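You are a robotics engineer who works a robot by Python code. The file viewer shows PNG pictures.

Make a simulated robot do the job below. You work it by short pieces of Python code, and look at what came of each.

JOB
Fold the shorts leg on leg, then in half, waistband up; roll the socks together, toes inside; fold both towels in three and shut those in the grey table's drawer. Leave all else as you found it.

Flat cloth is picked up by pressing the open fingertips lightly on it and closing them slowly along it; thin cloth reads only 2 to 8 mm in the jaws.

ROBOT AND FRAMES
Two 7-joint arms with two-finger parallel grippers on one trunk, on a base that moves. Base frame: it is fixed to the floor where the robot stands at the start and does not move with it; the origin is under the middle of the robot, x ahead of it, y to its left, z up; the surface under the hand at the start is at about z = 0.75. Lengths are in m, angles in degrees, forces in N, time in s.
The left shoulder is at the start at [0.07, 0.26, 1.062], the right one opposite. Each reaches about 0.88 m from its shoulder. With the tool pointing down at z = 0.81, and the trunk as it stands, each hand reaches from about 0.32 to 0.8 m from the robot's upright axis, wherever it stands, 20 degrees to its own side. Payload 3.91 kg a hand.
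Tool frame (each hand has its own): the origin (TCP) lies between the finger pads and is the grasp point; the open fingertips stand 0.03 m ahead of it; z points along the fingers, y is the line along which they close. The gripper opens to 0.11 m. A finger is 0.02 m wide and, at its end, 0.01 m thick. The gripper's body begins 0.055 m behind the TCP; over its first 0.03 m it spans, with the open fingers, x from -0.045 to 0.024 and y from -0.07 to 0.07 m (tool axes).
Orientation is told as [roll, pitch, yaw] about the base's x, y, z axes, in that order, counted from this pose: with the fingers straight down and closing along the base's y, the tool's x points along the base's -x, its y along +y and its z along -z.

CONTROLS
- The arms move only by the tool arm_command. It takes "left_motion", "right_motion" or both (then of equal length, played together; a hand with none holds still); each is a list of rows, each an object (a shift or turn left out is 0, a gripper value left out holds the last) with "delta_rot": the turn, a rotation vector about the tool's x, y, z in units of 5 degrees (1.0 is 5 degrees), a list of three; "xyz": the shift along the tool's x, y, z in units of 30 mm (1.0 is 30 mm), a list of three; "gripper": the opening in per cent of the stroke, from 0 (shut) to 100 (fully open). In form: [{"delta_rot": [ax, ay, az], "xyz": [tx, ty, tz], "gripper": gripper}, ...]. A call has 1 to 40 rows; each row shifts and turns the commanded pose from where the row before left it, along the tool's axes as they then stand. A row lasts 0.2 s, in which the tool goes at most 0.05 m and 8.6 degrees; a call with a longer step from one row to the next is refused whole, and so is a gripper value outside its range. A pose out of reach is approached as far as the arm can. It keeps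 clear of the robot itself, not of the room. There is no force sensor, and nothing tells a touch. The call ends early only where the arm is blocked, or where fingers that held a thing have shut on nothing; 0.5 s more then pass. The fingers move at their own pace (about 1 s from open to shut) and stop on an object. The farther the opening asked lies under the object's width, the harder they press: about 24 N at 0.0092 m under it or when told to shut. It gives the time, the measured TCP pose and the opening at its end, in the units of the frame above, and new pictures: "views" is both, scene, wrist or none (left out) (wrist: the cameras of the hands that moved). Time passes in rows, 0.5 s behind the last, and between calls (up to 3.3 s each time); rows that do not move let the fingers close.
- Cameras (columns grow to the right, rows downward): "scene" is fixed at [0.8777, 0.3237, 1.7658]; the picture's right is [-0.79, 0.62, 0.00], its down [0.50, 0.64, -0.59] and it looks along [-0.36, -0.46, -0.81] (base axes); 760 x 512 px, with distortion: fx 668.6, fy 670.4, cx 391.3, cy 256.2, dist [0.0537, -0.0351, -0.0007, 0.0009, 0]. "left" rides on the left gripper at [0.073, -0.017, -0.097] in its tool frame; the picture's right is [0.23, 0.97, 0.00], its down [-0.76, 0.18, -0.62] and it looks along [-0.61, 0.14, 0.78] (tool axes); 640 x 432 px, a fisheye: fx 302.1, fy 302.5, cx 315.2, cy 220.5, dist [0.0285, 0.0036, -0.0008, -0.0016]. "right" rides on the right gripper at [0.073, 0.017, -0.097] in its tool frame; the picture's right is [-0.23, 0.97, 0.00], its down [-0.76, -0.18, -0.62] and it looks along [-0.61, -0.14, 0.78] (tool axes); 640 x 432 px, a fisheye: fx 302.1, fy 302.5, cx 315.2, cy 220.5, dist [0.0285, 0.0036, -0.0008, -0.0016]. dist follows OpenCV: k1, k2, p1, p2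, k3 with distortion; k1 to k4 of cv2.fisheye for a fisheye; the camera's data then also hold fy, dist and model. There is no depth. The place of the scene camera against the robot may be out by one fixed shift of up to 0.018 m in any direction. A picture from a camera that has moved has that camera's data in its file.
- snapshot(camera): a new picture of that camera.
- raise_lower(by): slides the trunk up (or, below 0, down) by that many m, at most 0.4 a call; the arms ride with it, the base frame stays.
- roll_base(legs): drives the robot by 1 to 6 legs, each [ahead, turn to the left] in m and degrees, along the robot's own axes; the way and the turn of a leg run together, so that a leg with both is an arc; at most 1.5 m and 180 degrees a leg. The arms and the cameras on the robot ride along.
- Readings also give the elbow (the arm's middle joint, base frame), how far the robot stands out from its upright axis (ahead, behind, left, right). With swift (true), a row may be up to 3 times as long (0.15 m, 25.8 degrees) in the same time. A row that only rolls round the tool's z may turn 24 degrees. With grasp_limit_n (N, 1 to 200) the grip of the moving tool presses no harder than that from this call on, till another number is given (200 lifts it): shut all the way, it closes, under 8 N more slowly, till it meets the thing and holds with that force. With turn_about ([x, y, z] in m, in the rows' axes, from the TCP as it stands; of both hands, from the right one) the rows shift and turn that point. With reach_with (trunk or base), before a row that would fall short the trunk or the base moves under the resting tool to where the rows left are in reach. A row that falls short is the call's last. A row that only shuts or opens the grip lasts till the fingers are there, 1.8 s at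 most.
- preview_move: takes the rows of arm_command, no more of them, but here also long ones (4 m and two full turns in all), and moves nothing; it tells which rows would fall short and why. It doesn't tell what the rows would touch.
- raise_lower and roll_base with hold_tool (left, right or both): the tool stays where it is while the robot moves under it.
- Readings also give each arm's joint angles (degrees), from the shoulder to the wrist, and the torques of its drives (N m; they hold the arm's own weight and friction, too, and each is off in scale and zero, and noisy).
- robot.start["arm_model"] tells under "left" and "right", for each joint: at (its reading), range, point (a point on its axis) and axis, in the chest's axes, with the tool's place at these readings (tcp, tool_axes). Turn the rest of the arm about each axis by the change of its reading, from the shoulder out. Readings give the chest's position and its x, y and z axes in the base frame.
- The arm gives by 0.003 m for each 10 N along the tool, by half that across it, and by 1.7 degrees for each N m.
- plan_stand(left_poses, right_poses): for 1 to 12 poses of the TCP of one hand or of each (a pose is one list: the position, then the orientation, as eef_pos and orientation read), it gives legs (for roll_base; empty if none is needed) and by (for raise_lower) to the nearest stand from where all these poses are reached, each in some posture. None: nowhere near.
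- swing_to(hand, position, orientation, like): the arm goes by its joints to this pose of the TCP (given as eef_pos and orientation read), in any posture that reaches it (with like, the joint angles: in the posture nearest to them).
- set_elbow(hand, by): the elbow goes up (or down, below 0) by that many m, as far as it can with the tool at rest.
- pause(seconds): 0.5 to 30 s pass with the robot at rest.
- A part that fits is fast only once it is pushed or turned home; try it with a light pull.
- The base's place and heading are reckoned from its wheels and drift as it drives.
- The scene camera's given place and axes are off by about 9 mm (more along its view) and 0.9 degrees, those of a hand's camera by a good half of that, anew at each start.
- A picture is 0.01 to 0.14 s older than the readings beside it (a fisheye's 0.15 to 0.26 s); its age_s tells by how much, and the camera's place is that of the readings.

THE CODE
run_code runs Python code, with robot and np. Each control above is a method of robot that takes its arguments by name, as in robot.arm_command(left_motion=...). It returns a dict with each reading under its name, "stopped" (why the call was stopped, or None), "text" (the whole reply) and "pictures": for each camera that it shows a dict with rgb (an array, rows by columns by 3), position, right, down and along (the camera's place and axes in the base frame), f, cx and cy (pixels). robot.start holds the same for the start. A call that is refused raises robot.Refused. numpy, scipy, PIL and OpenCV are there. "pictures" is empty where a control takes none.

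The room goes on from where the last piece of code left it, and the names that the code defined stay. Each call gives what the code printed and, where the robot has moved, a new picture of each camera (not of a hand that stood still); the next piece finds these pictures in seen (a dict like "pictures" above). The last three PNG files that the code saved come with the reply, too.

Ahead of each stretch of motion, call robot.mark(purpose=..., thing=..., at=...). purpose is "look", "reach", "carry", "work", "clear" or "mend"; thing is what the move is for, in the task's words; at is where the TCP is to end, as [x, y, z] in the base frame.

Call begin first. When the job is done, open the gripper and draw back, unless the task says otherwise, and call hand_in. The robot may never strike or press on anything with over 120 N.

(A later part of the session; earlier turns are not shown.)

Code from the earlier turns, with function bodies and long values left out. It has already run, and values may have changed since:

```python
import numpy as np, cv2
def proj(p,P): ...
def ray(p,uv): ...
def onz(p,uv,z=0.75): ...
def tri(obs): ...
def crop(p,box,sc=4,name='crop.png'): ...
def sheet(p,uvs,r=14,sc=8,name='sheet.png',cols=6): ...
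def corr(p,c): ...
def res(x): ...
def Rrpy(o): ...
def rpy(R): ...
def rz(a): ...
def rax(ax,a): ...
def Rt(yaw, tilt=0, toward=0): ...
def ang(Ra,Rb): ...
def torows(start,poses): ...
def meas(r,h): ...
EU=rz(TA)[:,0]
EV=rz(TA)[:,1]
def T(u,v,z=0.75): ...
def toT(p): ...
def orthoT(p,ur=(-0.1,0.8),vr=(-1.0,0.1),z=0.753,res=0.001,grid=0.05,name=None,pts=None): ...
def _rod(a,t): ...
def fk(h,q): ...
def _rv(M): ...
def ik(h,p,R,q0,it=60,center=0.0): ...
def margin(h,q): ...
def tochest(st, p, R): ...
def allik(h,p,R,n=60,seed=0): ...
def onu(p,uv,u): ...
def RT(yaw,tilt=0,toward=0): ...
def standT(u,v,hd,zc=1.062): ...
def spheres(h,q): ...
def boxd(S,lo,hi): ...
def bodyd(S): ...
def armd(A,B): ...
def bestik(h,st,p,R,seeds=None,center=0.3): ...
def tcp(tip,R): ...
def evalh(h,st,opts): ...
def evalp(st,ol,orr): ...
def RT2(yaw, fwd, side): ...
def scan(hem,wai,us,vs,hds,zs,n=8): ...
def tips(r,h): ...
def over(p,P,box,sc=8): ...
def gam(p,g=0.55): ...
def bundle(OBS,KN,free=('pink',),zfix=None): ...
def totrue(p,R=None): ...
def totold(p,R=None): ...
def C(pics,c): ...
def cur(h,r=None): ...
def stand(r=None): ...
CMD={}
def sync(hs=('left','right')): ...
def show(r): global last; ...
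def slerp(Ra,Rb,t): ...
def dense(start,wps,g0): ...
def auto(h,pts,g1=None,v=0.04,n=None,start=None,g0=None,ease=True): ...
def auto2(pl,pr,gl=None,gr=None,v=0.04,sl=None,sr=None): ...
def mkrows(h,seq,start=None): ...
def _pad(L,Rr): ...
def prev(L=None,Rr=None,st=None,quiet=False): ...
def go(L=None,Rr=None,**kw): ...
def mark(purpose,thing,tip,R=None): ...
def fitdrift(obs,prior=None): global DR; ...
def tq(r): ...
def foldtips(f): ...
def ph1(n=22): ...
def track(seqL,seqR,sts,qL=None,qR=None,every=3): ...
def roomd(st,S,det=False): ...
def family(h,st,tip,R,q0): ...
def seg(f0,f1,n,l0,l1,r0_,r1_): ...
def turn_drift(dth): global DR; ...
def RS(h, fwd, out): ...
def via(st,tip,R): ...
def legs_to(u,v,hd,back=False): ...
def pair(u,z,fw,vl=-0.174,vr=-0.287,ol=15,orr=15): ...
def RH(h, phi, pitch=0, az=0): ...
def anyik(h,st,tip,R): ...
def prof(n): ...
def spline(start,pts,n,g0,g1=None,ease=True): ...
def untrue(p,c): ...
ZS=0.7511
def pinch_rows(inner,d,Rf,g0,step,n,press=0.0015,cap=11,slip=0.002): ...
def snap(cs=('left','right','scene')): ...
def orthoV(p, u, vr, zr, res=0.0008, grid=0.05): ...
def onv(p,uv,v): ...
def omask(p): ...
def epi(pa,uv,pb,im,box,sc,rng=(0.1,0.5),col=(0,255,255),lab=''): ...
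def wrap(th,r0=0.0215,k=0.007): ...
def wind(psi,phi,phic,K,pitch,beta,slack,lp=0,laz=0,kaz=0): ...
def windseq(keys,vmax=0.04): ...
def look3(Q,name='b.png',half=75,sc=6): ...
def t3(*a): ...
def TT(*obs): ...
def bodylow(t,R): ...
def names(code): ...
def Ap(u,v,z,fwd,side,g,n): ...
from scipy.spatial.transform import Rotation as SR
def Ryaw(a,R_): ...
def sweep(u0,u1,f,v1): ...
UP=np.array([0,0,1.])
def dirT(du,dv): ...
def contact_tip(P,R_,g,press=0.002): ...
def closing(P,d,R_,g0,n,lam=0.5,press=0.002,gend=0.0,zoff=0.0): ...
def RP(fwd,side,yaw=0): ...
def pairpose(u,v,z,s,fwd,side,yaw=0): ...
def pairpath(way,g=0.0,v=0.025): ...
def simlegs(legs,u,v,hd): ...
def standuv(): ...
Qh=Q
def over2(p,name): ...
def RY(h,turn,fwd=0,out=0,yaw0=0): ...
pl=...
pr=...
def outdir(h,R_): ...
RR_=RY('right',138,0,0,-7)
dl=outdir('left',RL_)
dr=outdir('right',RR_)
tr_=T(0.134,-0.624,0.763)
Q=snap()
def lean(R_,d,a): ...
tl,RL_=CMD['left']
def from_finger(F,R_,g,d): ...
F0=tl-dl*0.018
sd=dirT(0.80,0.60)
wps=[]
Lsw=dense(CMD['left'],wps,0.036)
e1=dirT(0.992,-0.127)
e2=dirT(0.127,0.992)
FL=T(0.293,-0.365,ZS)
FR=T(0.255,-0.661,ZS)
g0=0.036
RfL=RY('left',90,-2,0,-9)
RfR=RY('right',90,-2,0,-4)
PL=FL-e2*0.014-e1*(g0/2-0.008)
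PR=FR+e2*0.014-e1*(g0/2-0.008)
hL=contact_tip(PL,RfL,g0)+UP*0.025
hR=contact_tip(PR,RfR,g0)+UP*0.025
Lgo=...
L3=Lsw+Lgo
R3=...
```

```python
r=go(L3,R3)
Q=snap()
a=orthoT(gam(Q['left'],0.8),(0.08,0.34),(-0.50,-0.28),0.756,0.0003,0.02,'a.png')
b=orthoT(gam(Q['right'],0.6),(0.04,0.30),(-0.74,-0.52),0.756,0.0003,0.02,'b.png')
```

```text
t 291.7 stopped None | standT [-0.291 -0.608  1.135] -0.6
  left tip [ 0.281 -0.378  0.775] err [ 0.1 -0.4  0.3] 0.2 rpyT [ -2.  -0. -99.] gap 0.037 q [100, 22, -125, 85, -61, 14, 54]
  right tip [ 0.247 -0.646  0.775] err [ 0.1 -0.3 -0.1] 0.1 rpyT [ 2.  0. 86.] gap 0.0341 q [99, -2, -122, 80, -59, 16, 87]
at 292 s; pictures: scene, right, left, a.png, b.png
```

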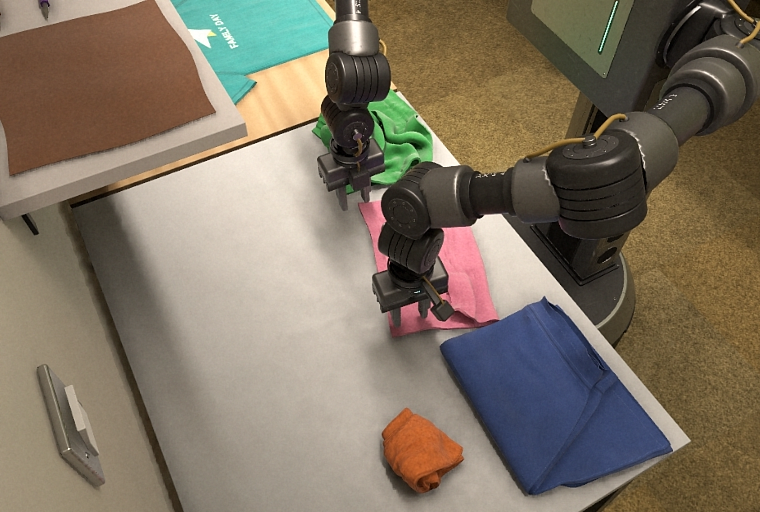

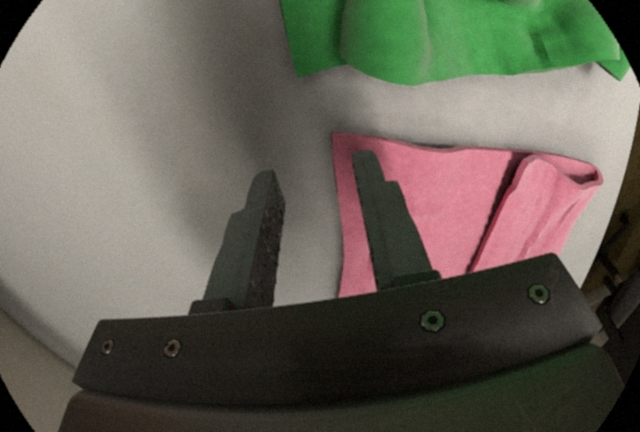

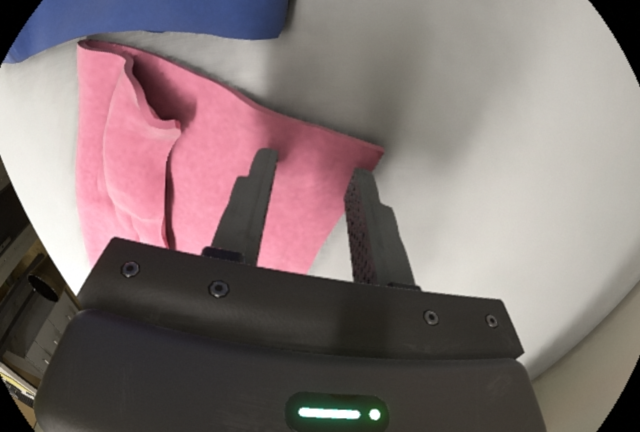

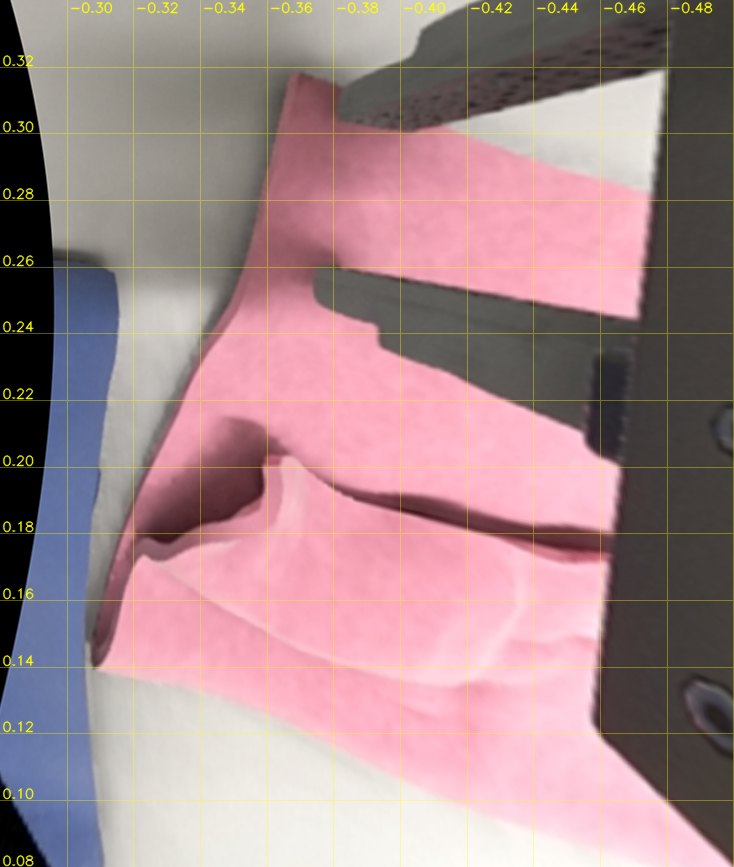

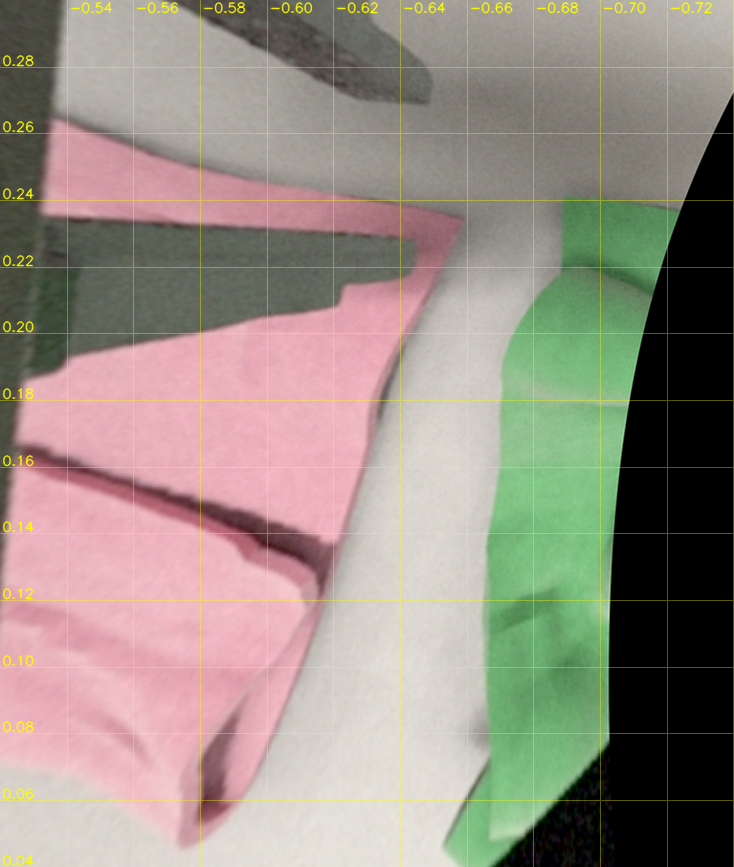

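```python
Q=snap()
crop(gam(Q['left'],0.8),(60,20,400,280),3,'a.png')
crop(gam(Q['right'],0.6),(310,100,620,310),3,'b.png')
crop(Q['scene'],(340,170,520,350),5,'c.png')
TT(('left',(178,121)),('scene',(453,312)))
for c,uvs in (('left',[(384,151),(340,225),(78,42),(85,290)]),('right',[(332,133),(339,290),(603,175)])):
    for uv in uvs: print(c,uv,toT(onz(Q[c],uv,0.755)).round(4))
```

```text
[ 0.209 -0.355  0.769] [[-0.9, 0.1], [-0.2, 0.1]]
left (384, 151) [[ 0.319 -0.369  0.755]]
left (340, 225) [[ 0.301 -0.425  0.755]]
left (78, 42) [[ 0.14  -0.308  0.755]]
left (85, 290) [[ 0.038 -0.551  0.755]]
right (332, 133) [[ 0.234 -0.657  0.755]]
right (339, 290) [[ 0.262 -0.543  0.755]]
right (603, 175) [[ 0.046 -0.581  0.755]]
at 292 s; pictures: a.png, b.png, c.png
```

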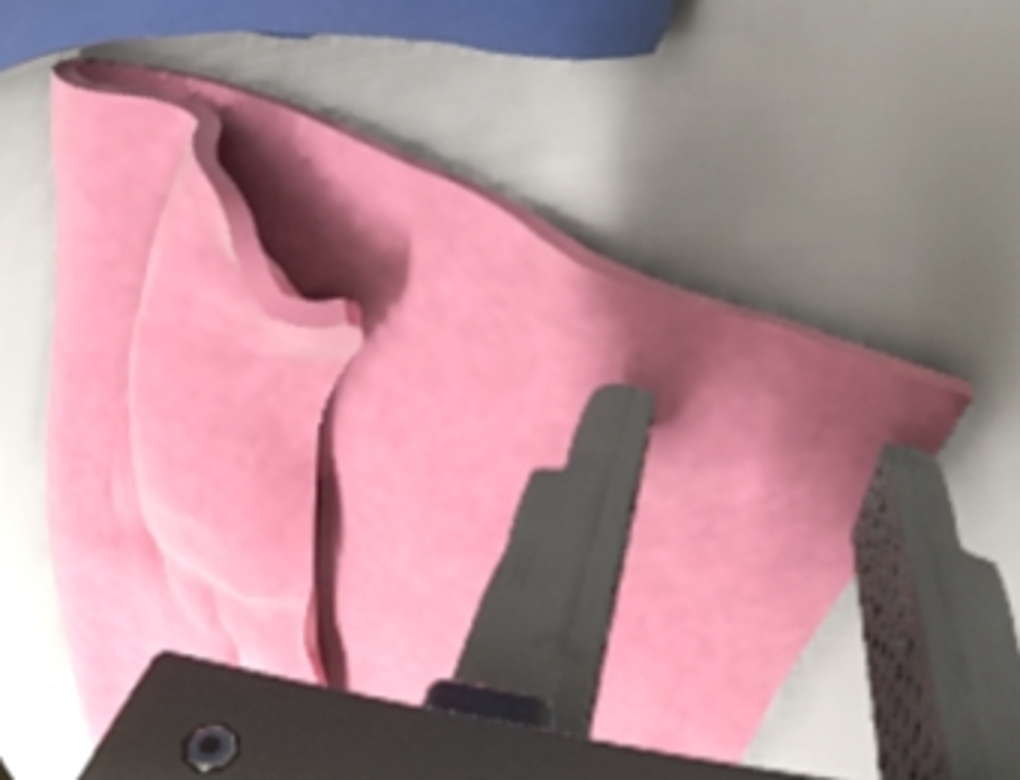

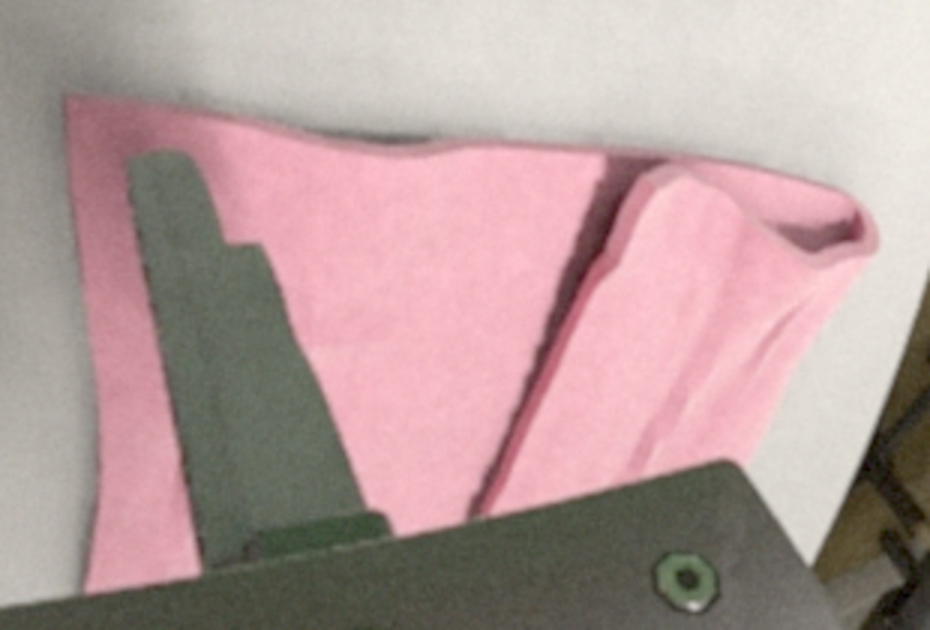

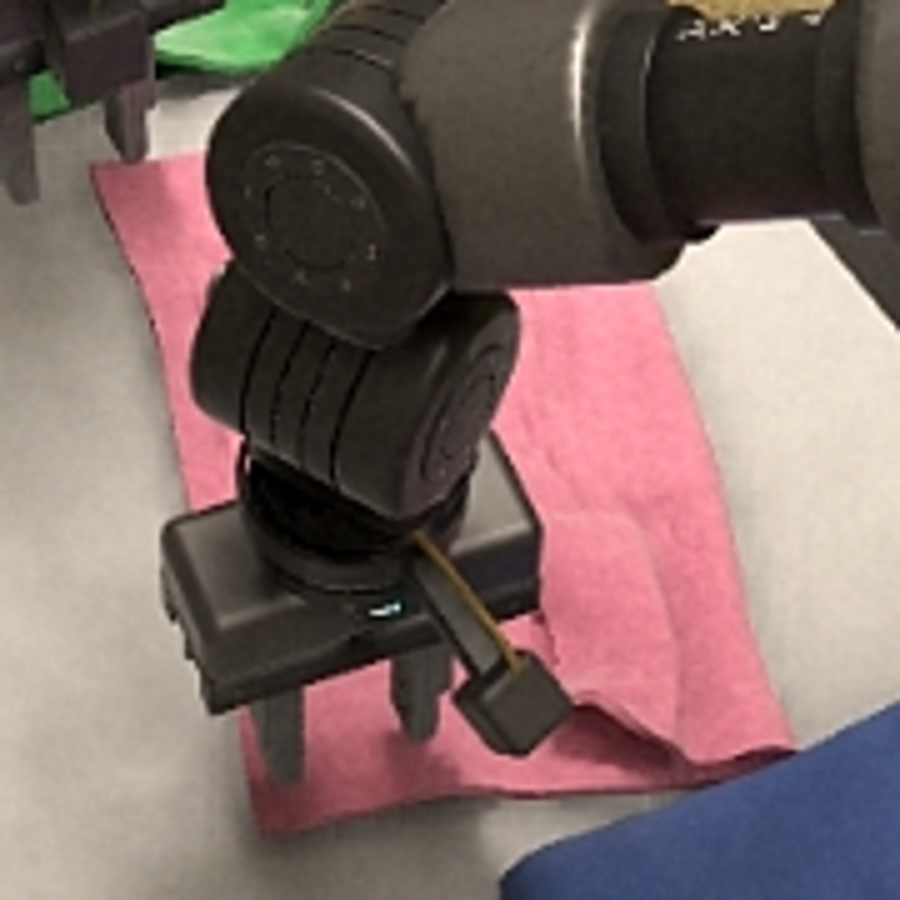

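```python
e1=dirT(0.959,-0.283); e2=dirT(0.283,0.959)
FL=T(0.319,-0.369,ZS); FR=T(0.234,-0.657,ZS)
g0=0.032
RfL=RY('left',90,-2.5,0,-17.5); RfR=RY('right',90,-2.5,0,-14.5)
aL=Ryaw(-17.5,np.eye(3))@EU; aR=Ryaw(-14.5,np.eye(3))@EU
PL=FL-e2*0.014-aL*(g0/2-0.008); PR=FR+e2*0.014-aR*(g0/2-0.008)
tL=contact_tip(PL,RfL,g0,0.0012); tR=contact_tip(PR,RfR,g0,0.0012)
# which finger is lower?
print('outer lower?',[(R_[:,1]*np.sign(R_[:,1]@EU))[2] for R_ in (RfL,RfR)])
L3=dense(CMD['left'],[(tL+UP*0.014,RfL,g0,3),(tL,RfL,g0,3)],0.036)
R3=dense(CMD['right'],[(tR+UP*0.014,RfR,g0,3),(tR,RfR,g0,3)],0.036)
cL=closing(PL,-aL,RfL,g0,7,lam=0.9,press=0.0012); cR=closing(PR,-aR,RfR,g0,7,lam=0.9,press=0.0012)
prev(L3+cL,R3+cR)
mark('reach','pink towel',*L3[-1][:2])
r=go(L3+cL,R3+cR)
Q=snap()
crop(gam(Q['left'],0.8),(160,40,440,260),4,'a.png')
crop(gam(Q['right'],0.6),(200,40,480,260),4,'b.png')
```

```text
outer lower? [np.float64(-0.04361938736533601), np.float64(-0.043619387365336)]
preview: every row is in reach
t 294.8 stopped None | standT [-0.291 -0.608  1.137] -0.6
  left tip [ 0.297 -0.378  0.752] err [-0.4 -1.3  2.2] 0.3 rpyT [  -2.    0. -107.] gap 0.0026 q [96, 20, -124, 78, -61, 14, 42]
  right tip [ 0.22  -0.639  0.753] err [-0.   0.1  2.8] 0.1 rpyT [ 3.  0. 76.] gap 0.0044 q [95, -1, -120, 84, -61, 11, 99]
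at 295 s; pictures: scene, right, left, a.png, b.png
```

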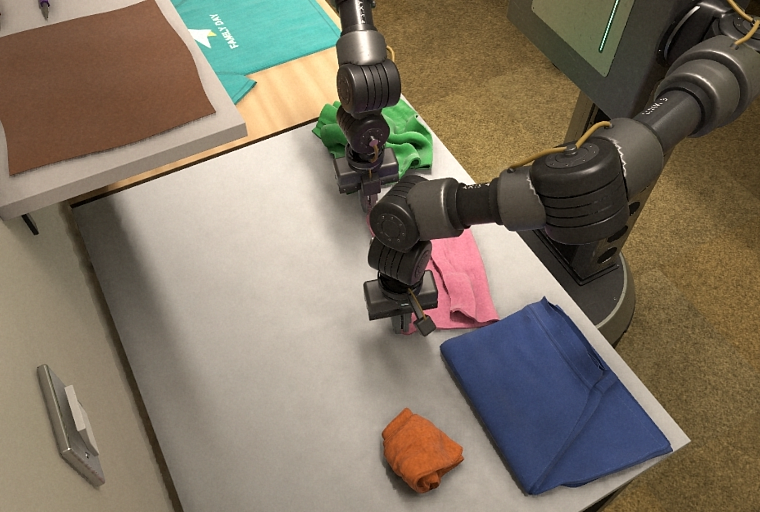

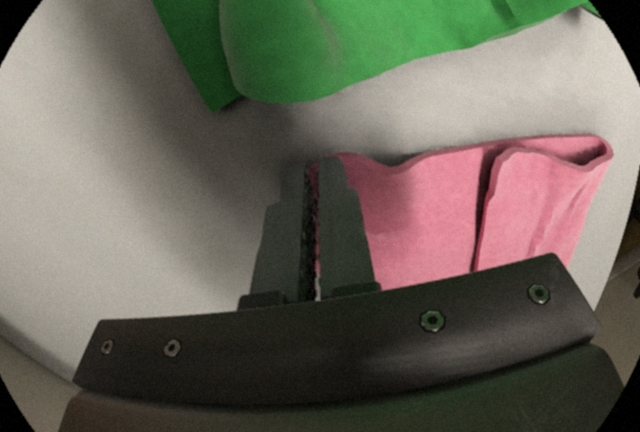

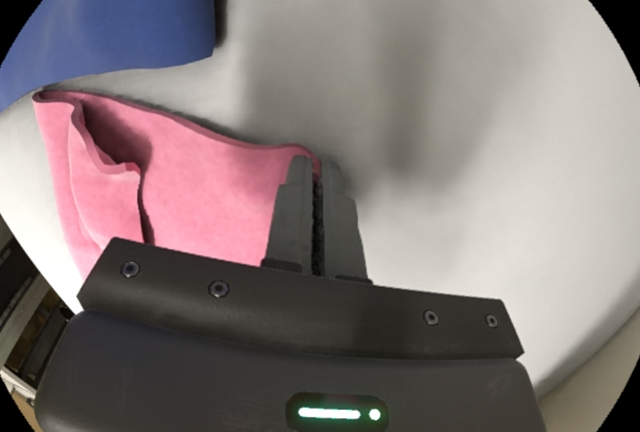

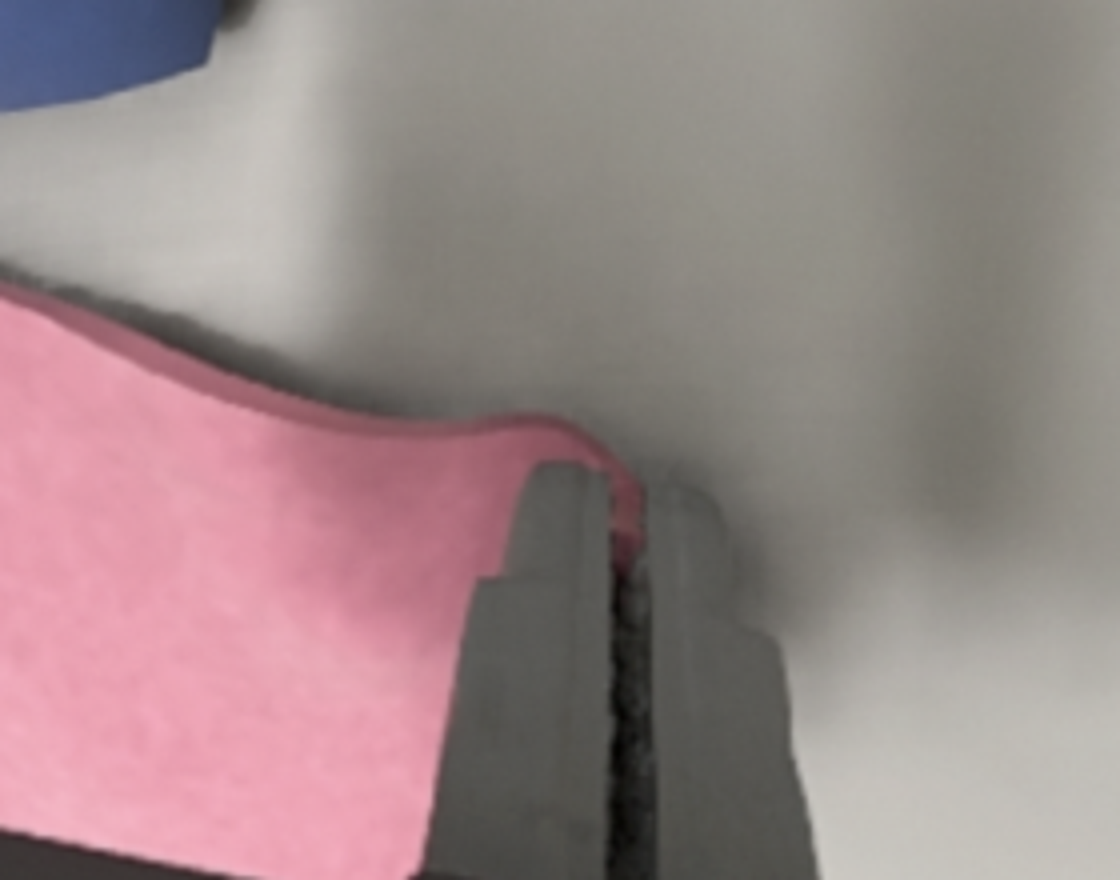

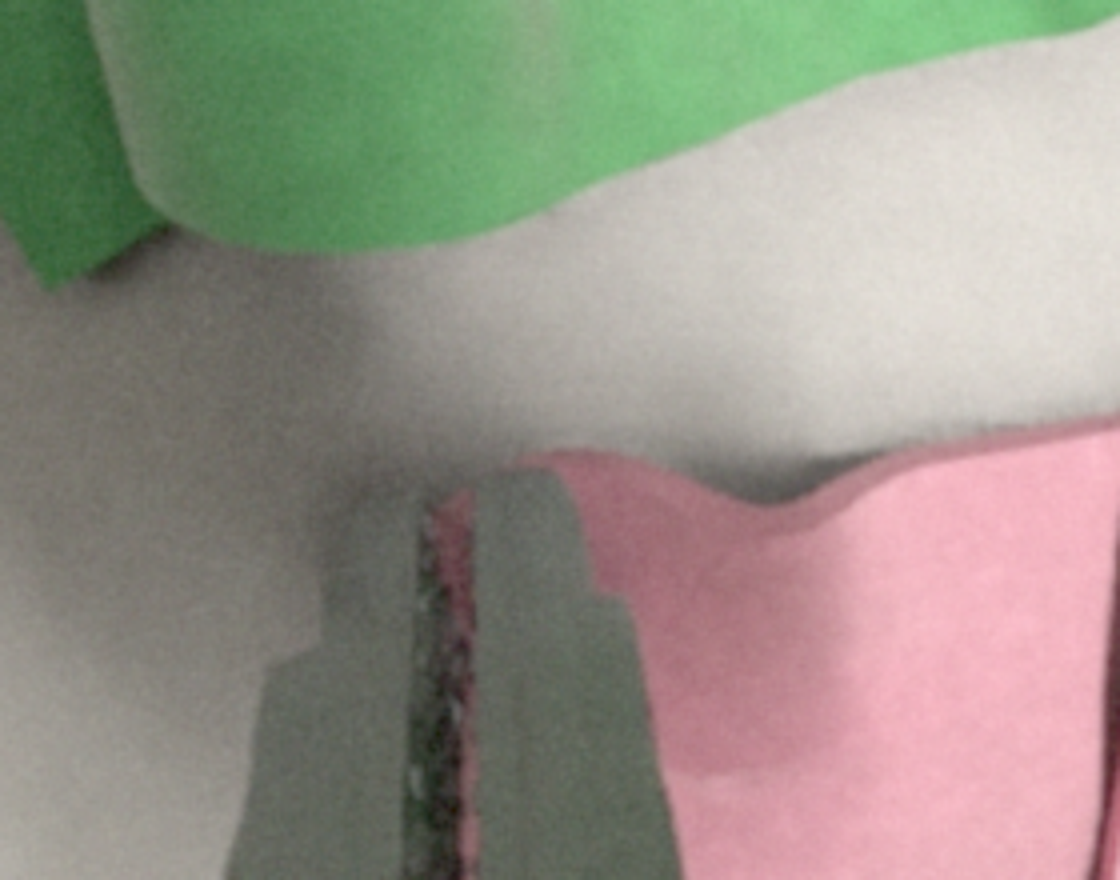

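```python
def arcpath(h,d,D,H,zend,Rs,n):
    t0_=CMD[h][0]; out=[]
    for k in range(1,n+1):
        f=k/n; th=np.pi*f
        x=D*(0.5*(1-np.cos(th))*0.55+0.45*f)
        z=H*(0.7*np.sin(th)+0.3*(1-abs(2*f-1)))+(zend-t0_[2])*f
        out.append((t0_+d*x+UP*z,Rs(f),0.0))
    return out
L3=arcpath('left',-e1,0.149,0.055,0.781,lambda f:RY('left',90,-2.5+22*f**1.3,3*f,-17.5+1.5*f),14)
R3=arcpath('right',-e1,0.158,0.058,0.781,lambda f:RY('right',90,-2.5+17*f**1.3,8*f,-14.5-1.5*f),14)
prev(L3,R3)
o=track(L3,R3,[stand()]*len(L3))
```

```text
preview: every row is in reach
0 hd -1 e 0.000 0.000 [  94.   24. -117.   80.  -67.    9.   41.] [  94.    1. -114.   86.  -66.    7.  100.] arms 0.170 body 0.115 0.066 room 0.108 0.109
3 hd -1 e 0.000 0.000 [  98.   31. -113.   95.  -68.    4.   47.] [  98.    2. -111.   98.  -67.    4.  110.] arms 0.178 body 0.129 0.068 room 0.144 0.146
6 hd -1 e 0.000 0.000 [ 100.   39. -112.  110.  -68.   -2.   55.] [ 102.    0. -110.  110.  -66.   -1.  124.] arms 0.184 body 0.144 0.063 room 0.165 0.168
9 hd -1 e 0.000 0.000 [  98.   46. -110.  123.  -67.  -12.   59.] [ 102.   -5. -111.  119.  -67.   -9.  137.] arms 0.189 body 0.157 0.051 room 0.153 0.156
12 hd -1 e 0.000 0.000 [  90.   52. -107.  131.  -66.  -24.   59.] [ 100.  -12. -114.  123.  -70.  -18.  149.] arms 0.192 body 0.167 0.036 room 0.127 0.130
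13 hd -1 e 0.000 0.000 [  87.   53. -105.  132.  -65.  -29.   58.] [  99.  -14. -116.  124.  -71.  -21.  153.] arms 0.193 body 0.169 0.031 room 0.116 0.119
at 295 s; pictures: scene
```

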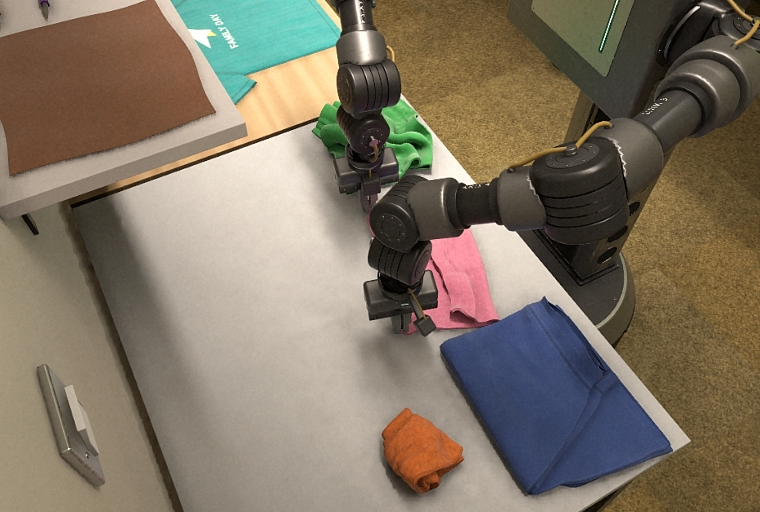

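```python
mark('work','pink towel',*L3[-1][:2])
r=go(L3,R3)
Q=snap()
a=orthoT(Q['scene'],(-0.02,0.32),(-0.72,-0.26),0.765,0.0005,0.05,'a.png')
```

```text
t 298.1 stopped None | standT [-0.291 -0.608  1.134] -0.6
  left tip [ 0.153 -0.335  0.781] err [-1.  -0.4 -0.1] 0.2 rpyT [  19.   -3. -106.] gap 0.0026 q [98, 50, -122, 132, -55, -28, 59]
  right tip [ 0.068 -0.594  0.781] err [-0.3  0.6  0.2] 0.1 rpyT [-14.  -8.  74.] gap 0.004 q [100, -14, -116, 124, -70, -21, 153]
at 298 s; pictures: scene, right, left, a.png
```

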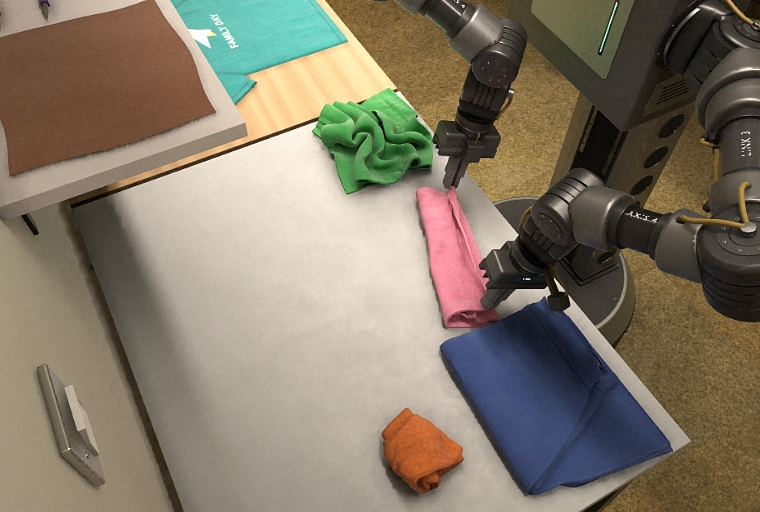

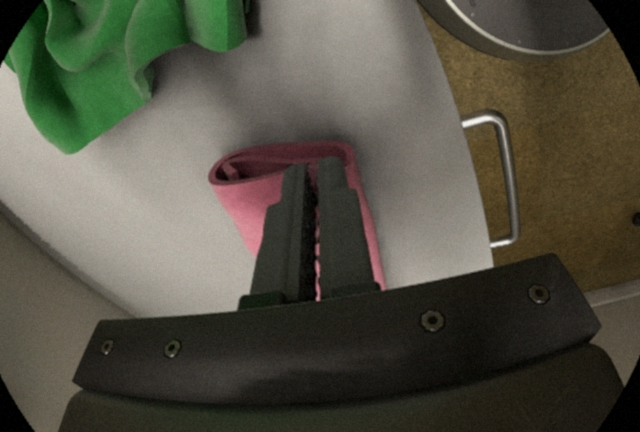

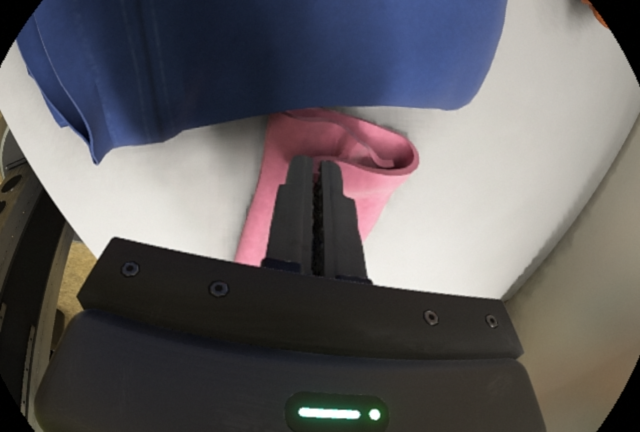

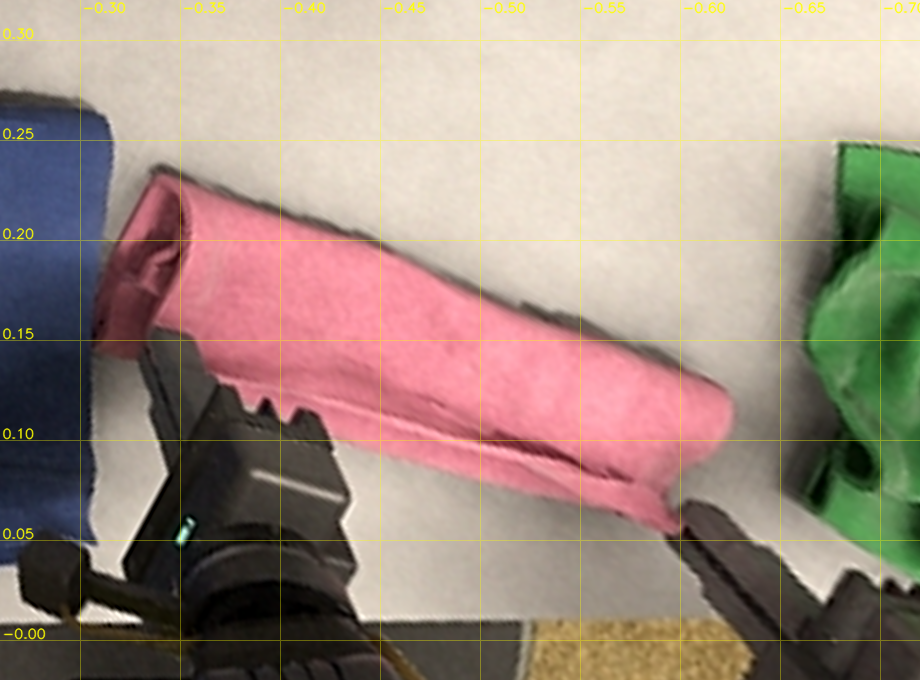

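```python
Qhandle=Q
tl,RL_=CMD['left']; tr_,RR_=CMD['right']
def ynear(R_): return -R_[:,1]*np.sign(R_[:,1]@EU)
tl2=tl-UP*0.006; tr2=tr_-UP*0.006
RL2=RY('left',90,10,3,-16); RR2=RY('right',90,8,8,-16)
L3=dense(CMD['left'],[(tl2,RL_,0.0,1),(tl2-e1*0.016-UP*0.001,RL2,0.036,4)],0.0)
R3=dense(CMD['right'],[(tr2,RR_,0.0,1),(tr2-e1*0.016-UP*0.001,RR2,0.036,4)],0.0)
prev(L3,R3)
mark('clear','pink towel',*L3[-1][:2])
r=go(L3,R3)
Q=snap()
crop(gam(Q['left'],0.8),(200,60,460,280),4,'a.png')
crop(gam(Q['right'],0.6),(190,80,450,300),4,'b.png')
crop(Q['scene'],(390,160,540,340),5,'c.png')
```

```text
preview: every row is in reach
t 299.5 stopped None | standT [-0.291 -0.608  1.134] -0.6
  left tip [ 0.138 -0.331  0.774] err [-0.6 -0.8 -0.2] 0.2 rpyT [  10.   -3. -106.] gap 0.0359 q [100, 47, -122, 129, -58, -18, 61]
  right tip [ 0.052 -0.589  0.774] err [-0.4  0.3  0.2] 0.3 rpyT [-8. -8. 74.] gap 0.0356 q [98, -11, -114, 123, -67, -18, 148]
at 300 s; pictures: scene, right, left, a.png, b.png, c.png
```

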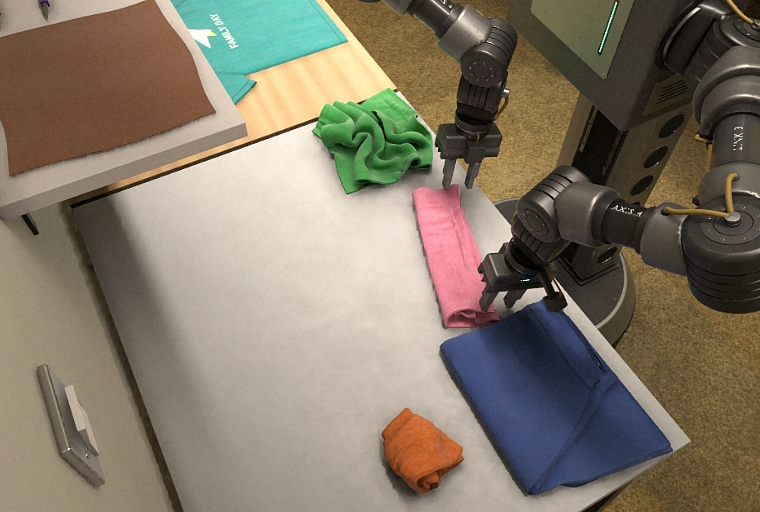

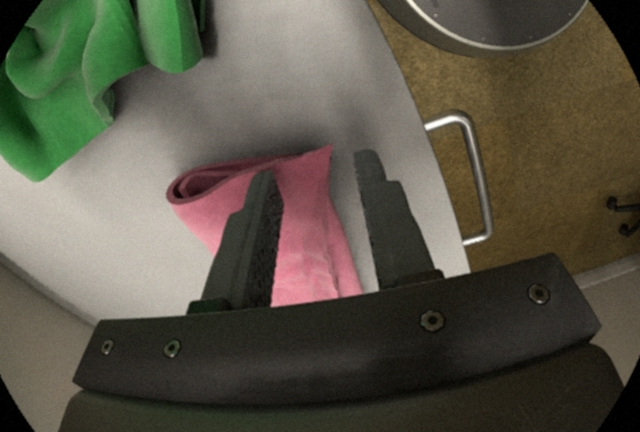

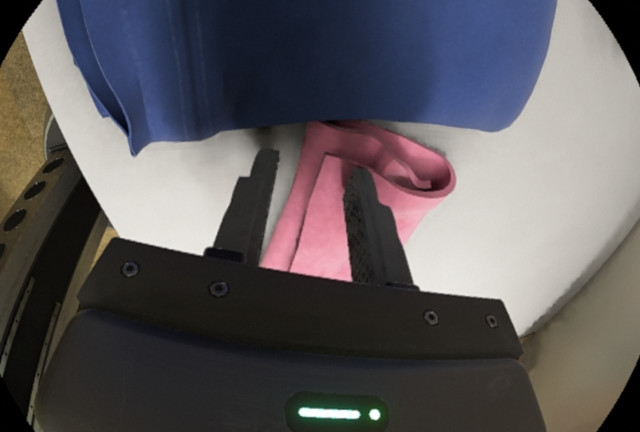

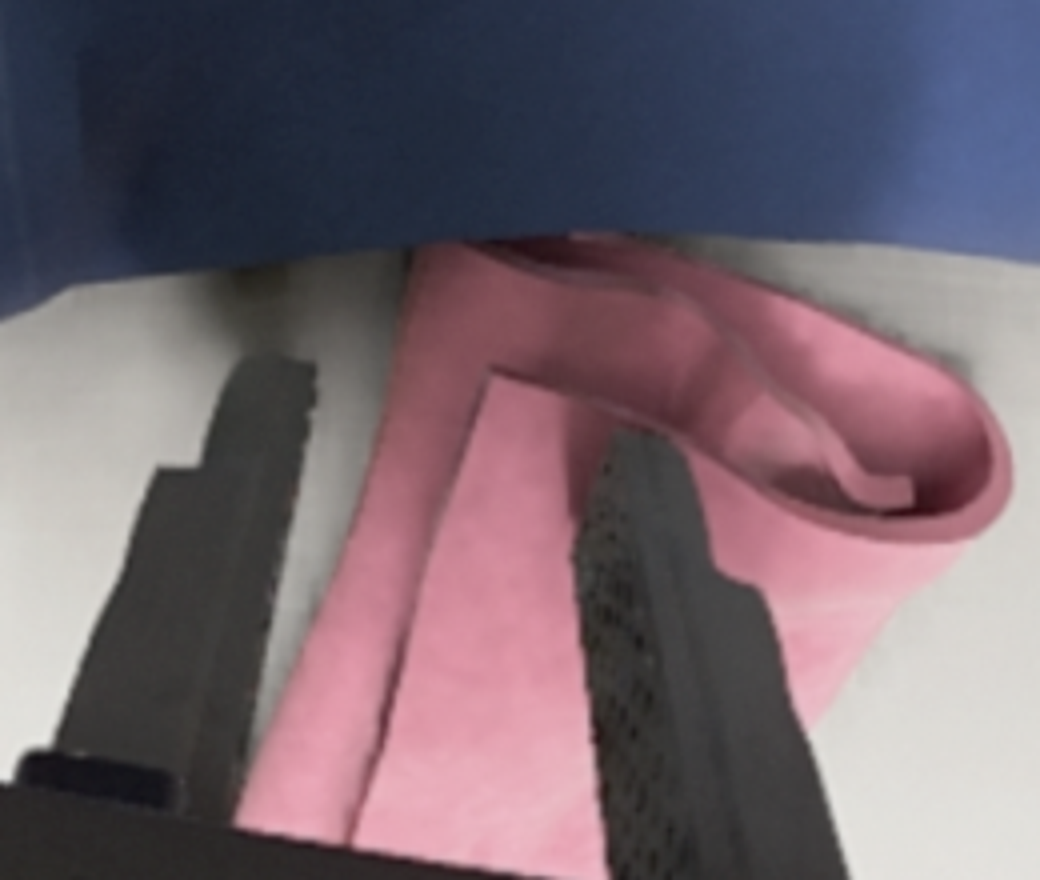

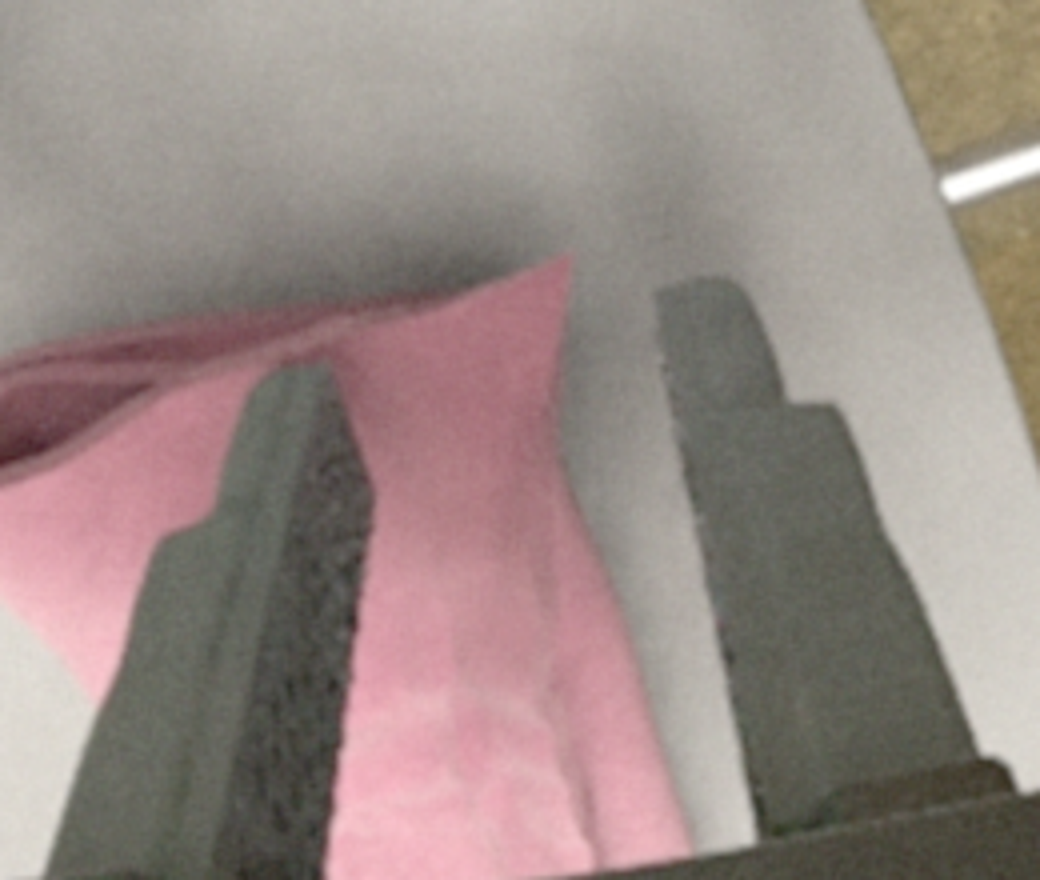

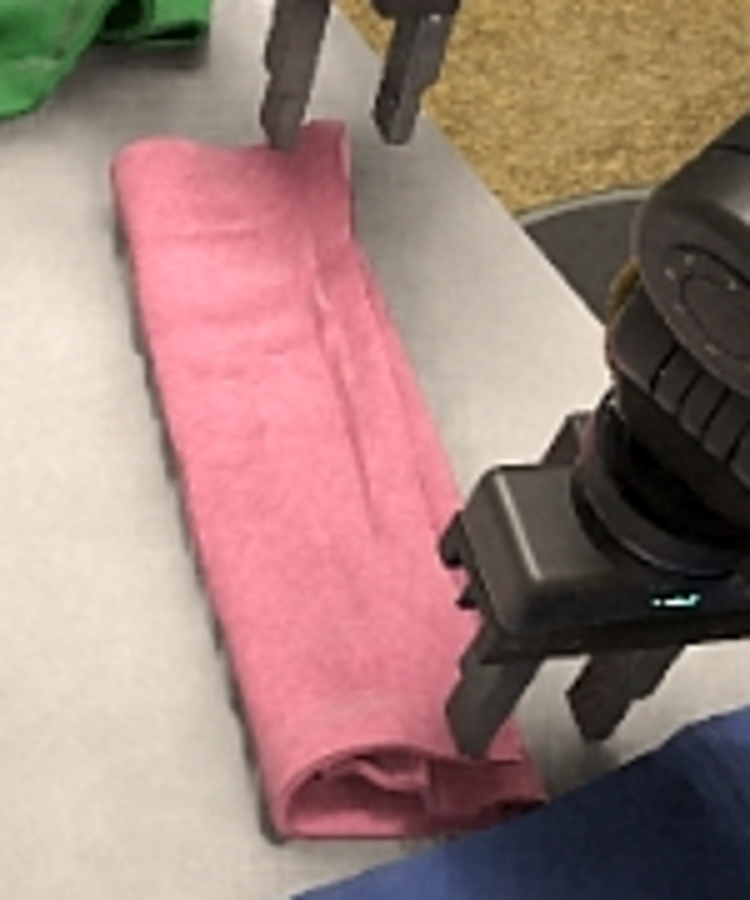

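```python
a=orthoT(gam(Qh['right'],0.6),(-0.02,0.30),(-0.96,-0.64),0.756,0.0004,0.02,'a.png')
crop(gam(Qh['right'],0.6),(390,115,555,275),6,'b.png')
crop(Q['scene'],(300,80,445,205),7,'c.png')
print(toT(Qh['right']['position']))
```

```text
[ 0.296 -0.663  1.22 ]
at 300 s; pictures: a.png, b.png, c.png
```

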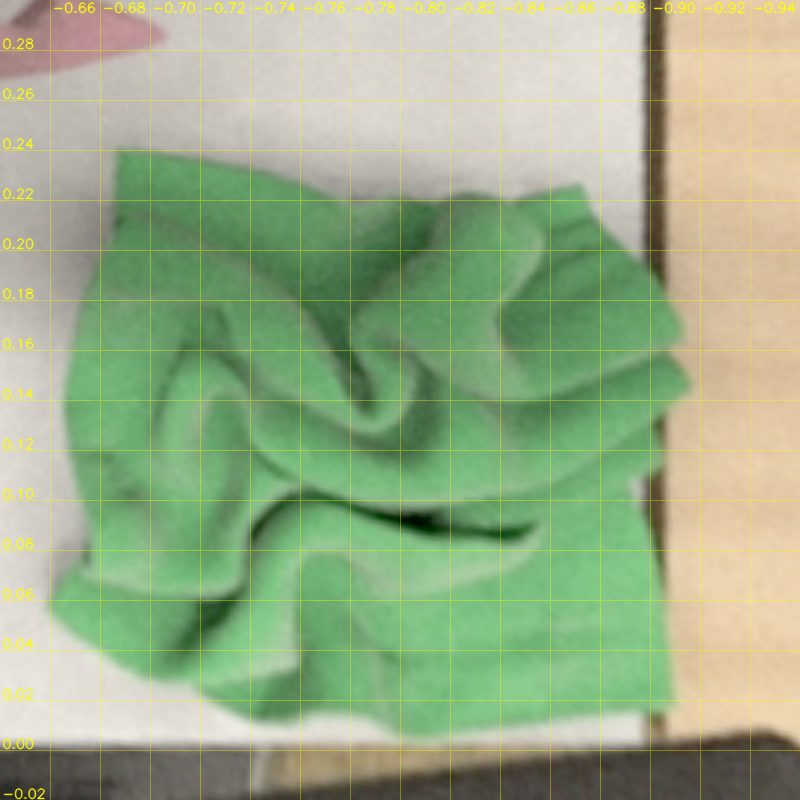

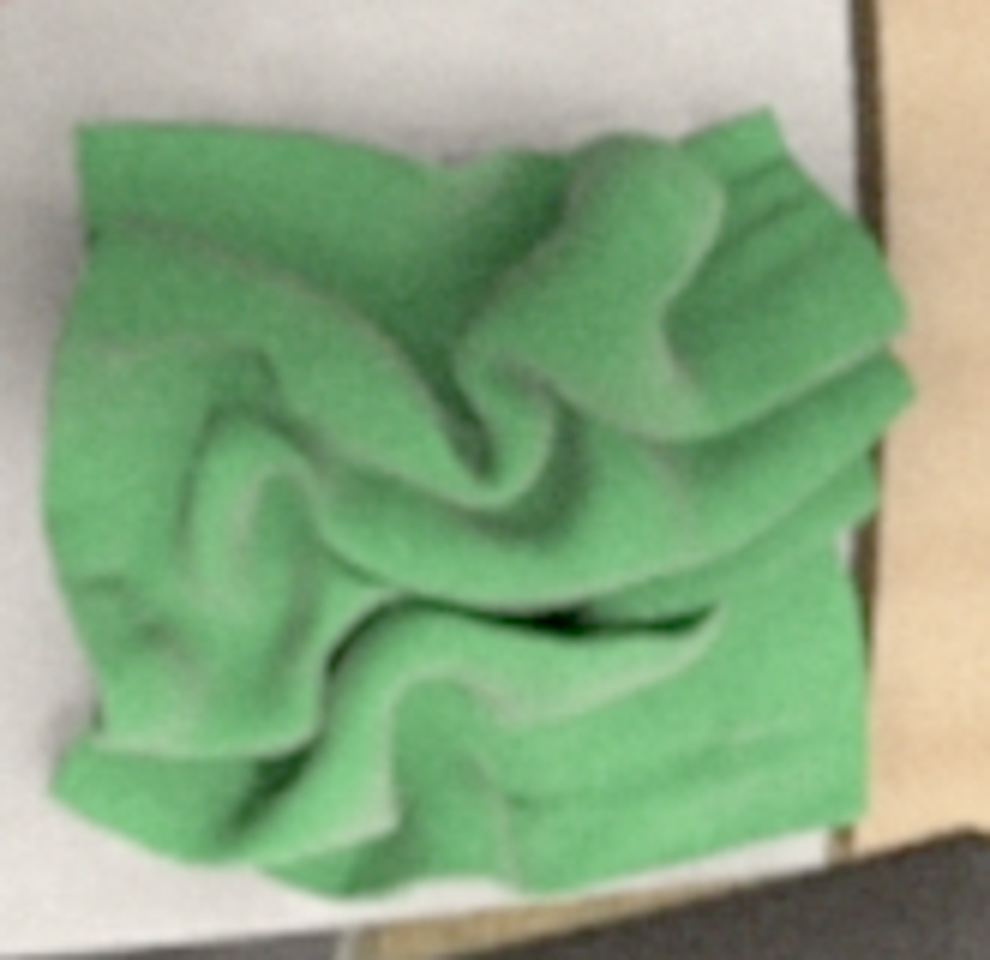

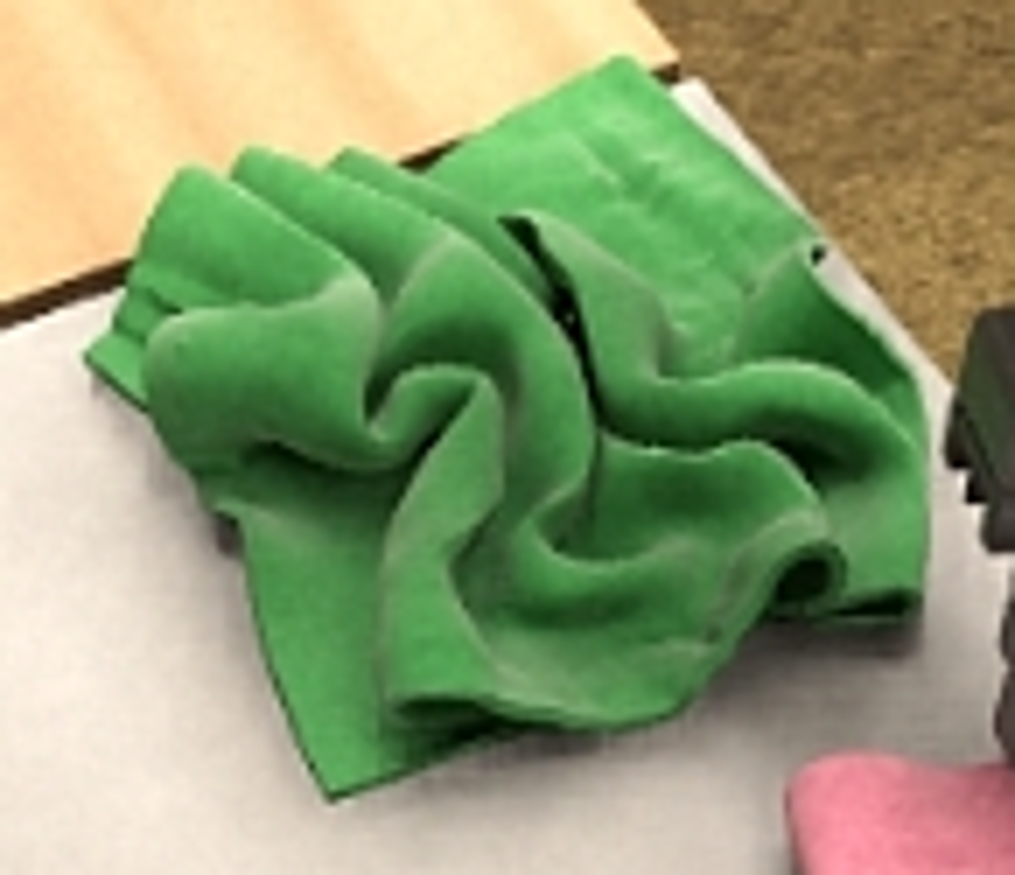

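```python
g0=0.030
yA,yB=-9,10
RgA=RY('left',90,-2.5,0,yA); RgB=RY('right',90,-2.5,0,yB)
aA=Ryaw(yA,np.eye(3))@EU; aB=Ryaw(yB,np.eye(3))@EU
bA=Ryaw(yA,np.eye(3))@EV; bB=Ryaw(yB,np.eye(3))@EV
GA=T(0.241,-0.687,ZS); GB=T(0.226,-0.873,ZS)
PA=GA-bA*0.013-aA*(g0/2-0.009); PB=GB+bB*0.011-aB*(g0/2-0.009)
tA=contact_tip(PA,RgA,g0,0.0012); tB=contact_tip(PB,RgB,g0,0.0012)
tl,RL_=CMD['left']; tr_,RR_=CMD['right']
pl=[(tl+UP*0.035+EU*0.004,slerp(RL_,RgA,0.1)),(T(0.215,-0.50,0.835),slerp(RL_,RgA,0.6)),(tA+UP*0.05+EU*0.008+EV*0.025,RgA),(tA+UP*0.028+EU*0.006,RgA)]
pr=[(tr_+UP*0.04+EU*0.004,slerp(RR_,RgB,0.1)),(T(0.16,-0.74,0.865),slerp(RR_,RgB,0.6)),(tB+UP*0.07-EV*0.004,RgB),(tB+UP*0.03+EU*0.006-EV*0.004,RgB)]
L3,R3=auto2(pl,pr,g0,g0,v=0.04)
print(len(L3))
prev(L3,R3)
o=track(L3,R3,[stand()]*len(L3))
```

```text
16
preview: every row is in reach
0 hd -1 e 0.000 0.000 [  96.   49. -113.  130.  -66.  -15.   62.] [  99.  -10. -112.  124.  -68.  -16.  147.] arms 0.194 body 0.163 0.040 room 0.132 0.130
3 hd -1 e 0.000 0.000 [ 102.   41. -112.  125.  -69.   -6.   69.] [ 107.   -4. -109.  125.  -64.   -5.  136.] arms 0.178 body 0.149 0.052 room 0.168 0.180
6 hd -1 e 0.000 0.000 [ 104.   22. -113.  111.  -67.    3.   75.] [ 109.   12. -111.  123.  -64.    2.  112.] arms 0.149 body 0.111 0.087 room 0.179 0.205
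9 hd -1 e 0.000 0.000 [ 103.    7. -113.   96.  -66.   10.   78.] [ 109.   24. -114.  116.  -67.    8.   88.] arms 0.126 body 0.078 0.113 room 0.176 0.207
12 hd -1 e 0.000 0.000 [ 100.   -9. -114.   74.  -68.   18.   75.] [ 105.   32. -117.  106.  -69.    9.   63.] arms 0.107 body 0.044 0.130 room 0.157 0.178
15 hd -1 e 0.000 0.000 [  94.  -20. -116.   56.  -70.   20.   69.] [  98.   31. -116.   99.  -69.    5.   56.] arms 0.055 body 0.021 0.130 room 0.124 0.126
at 300 s; pictures: scene
```

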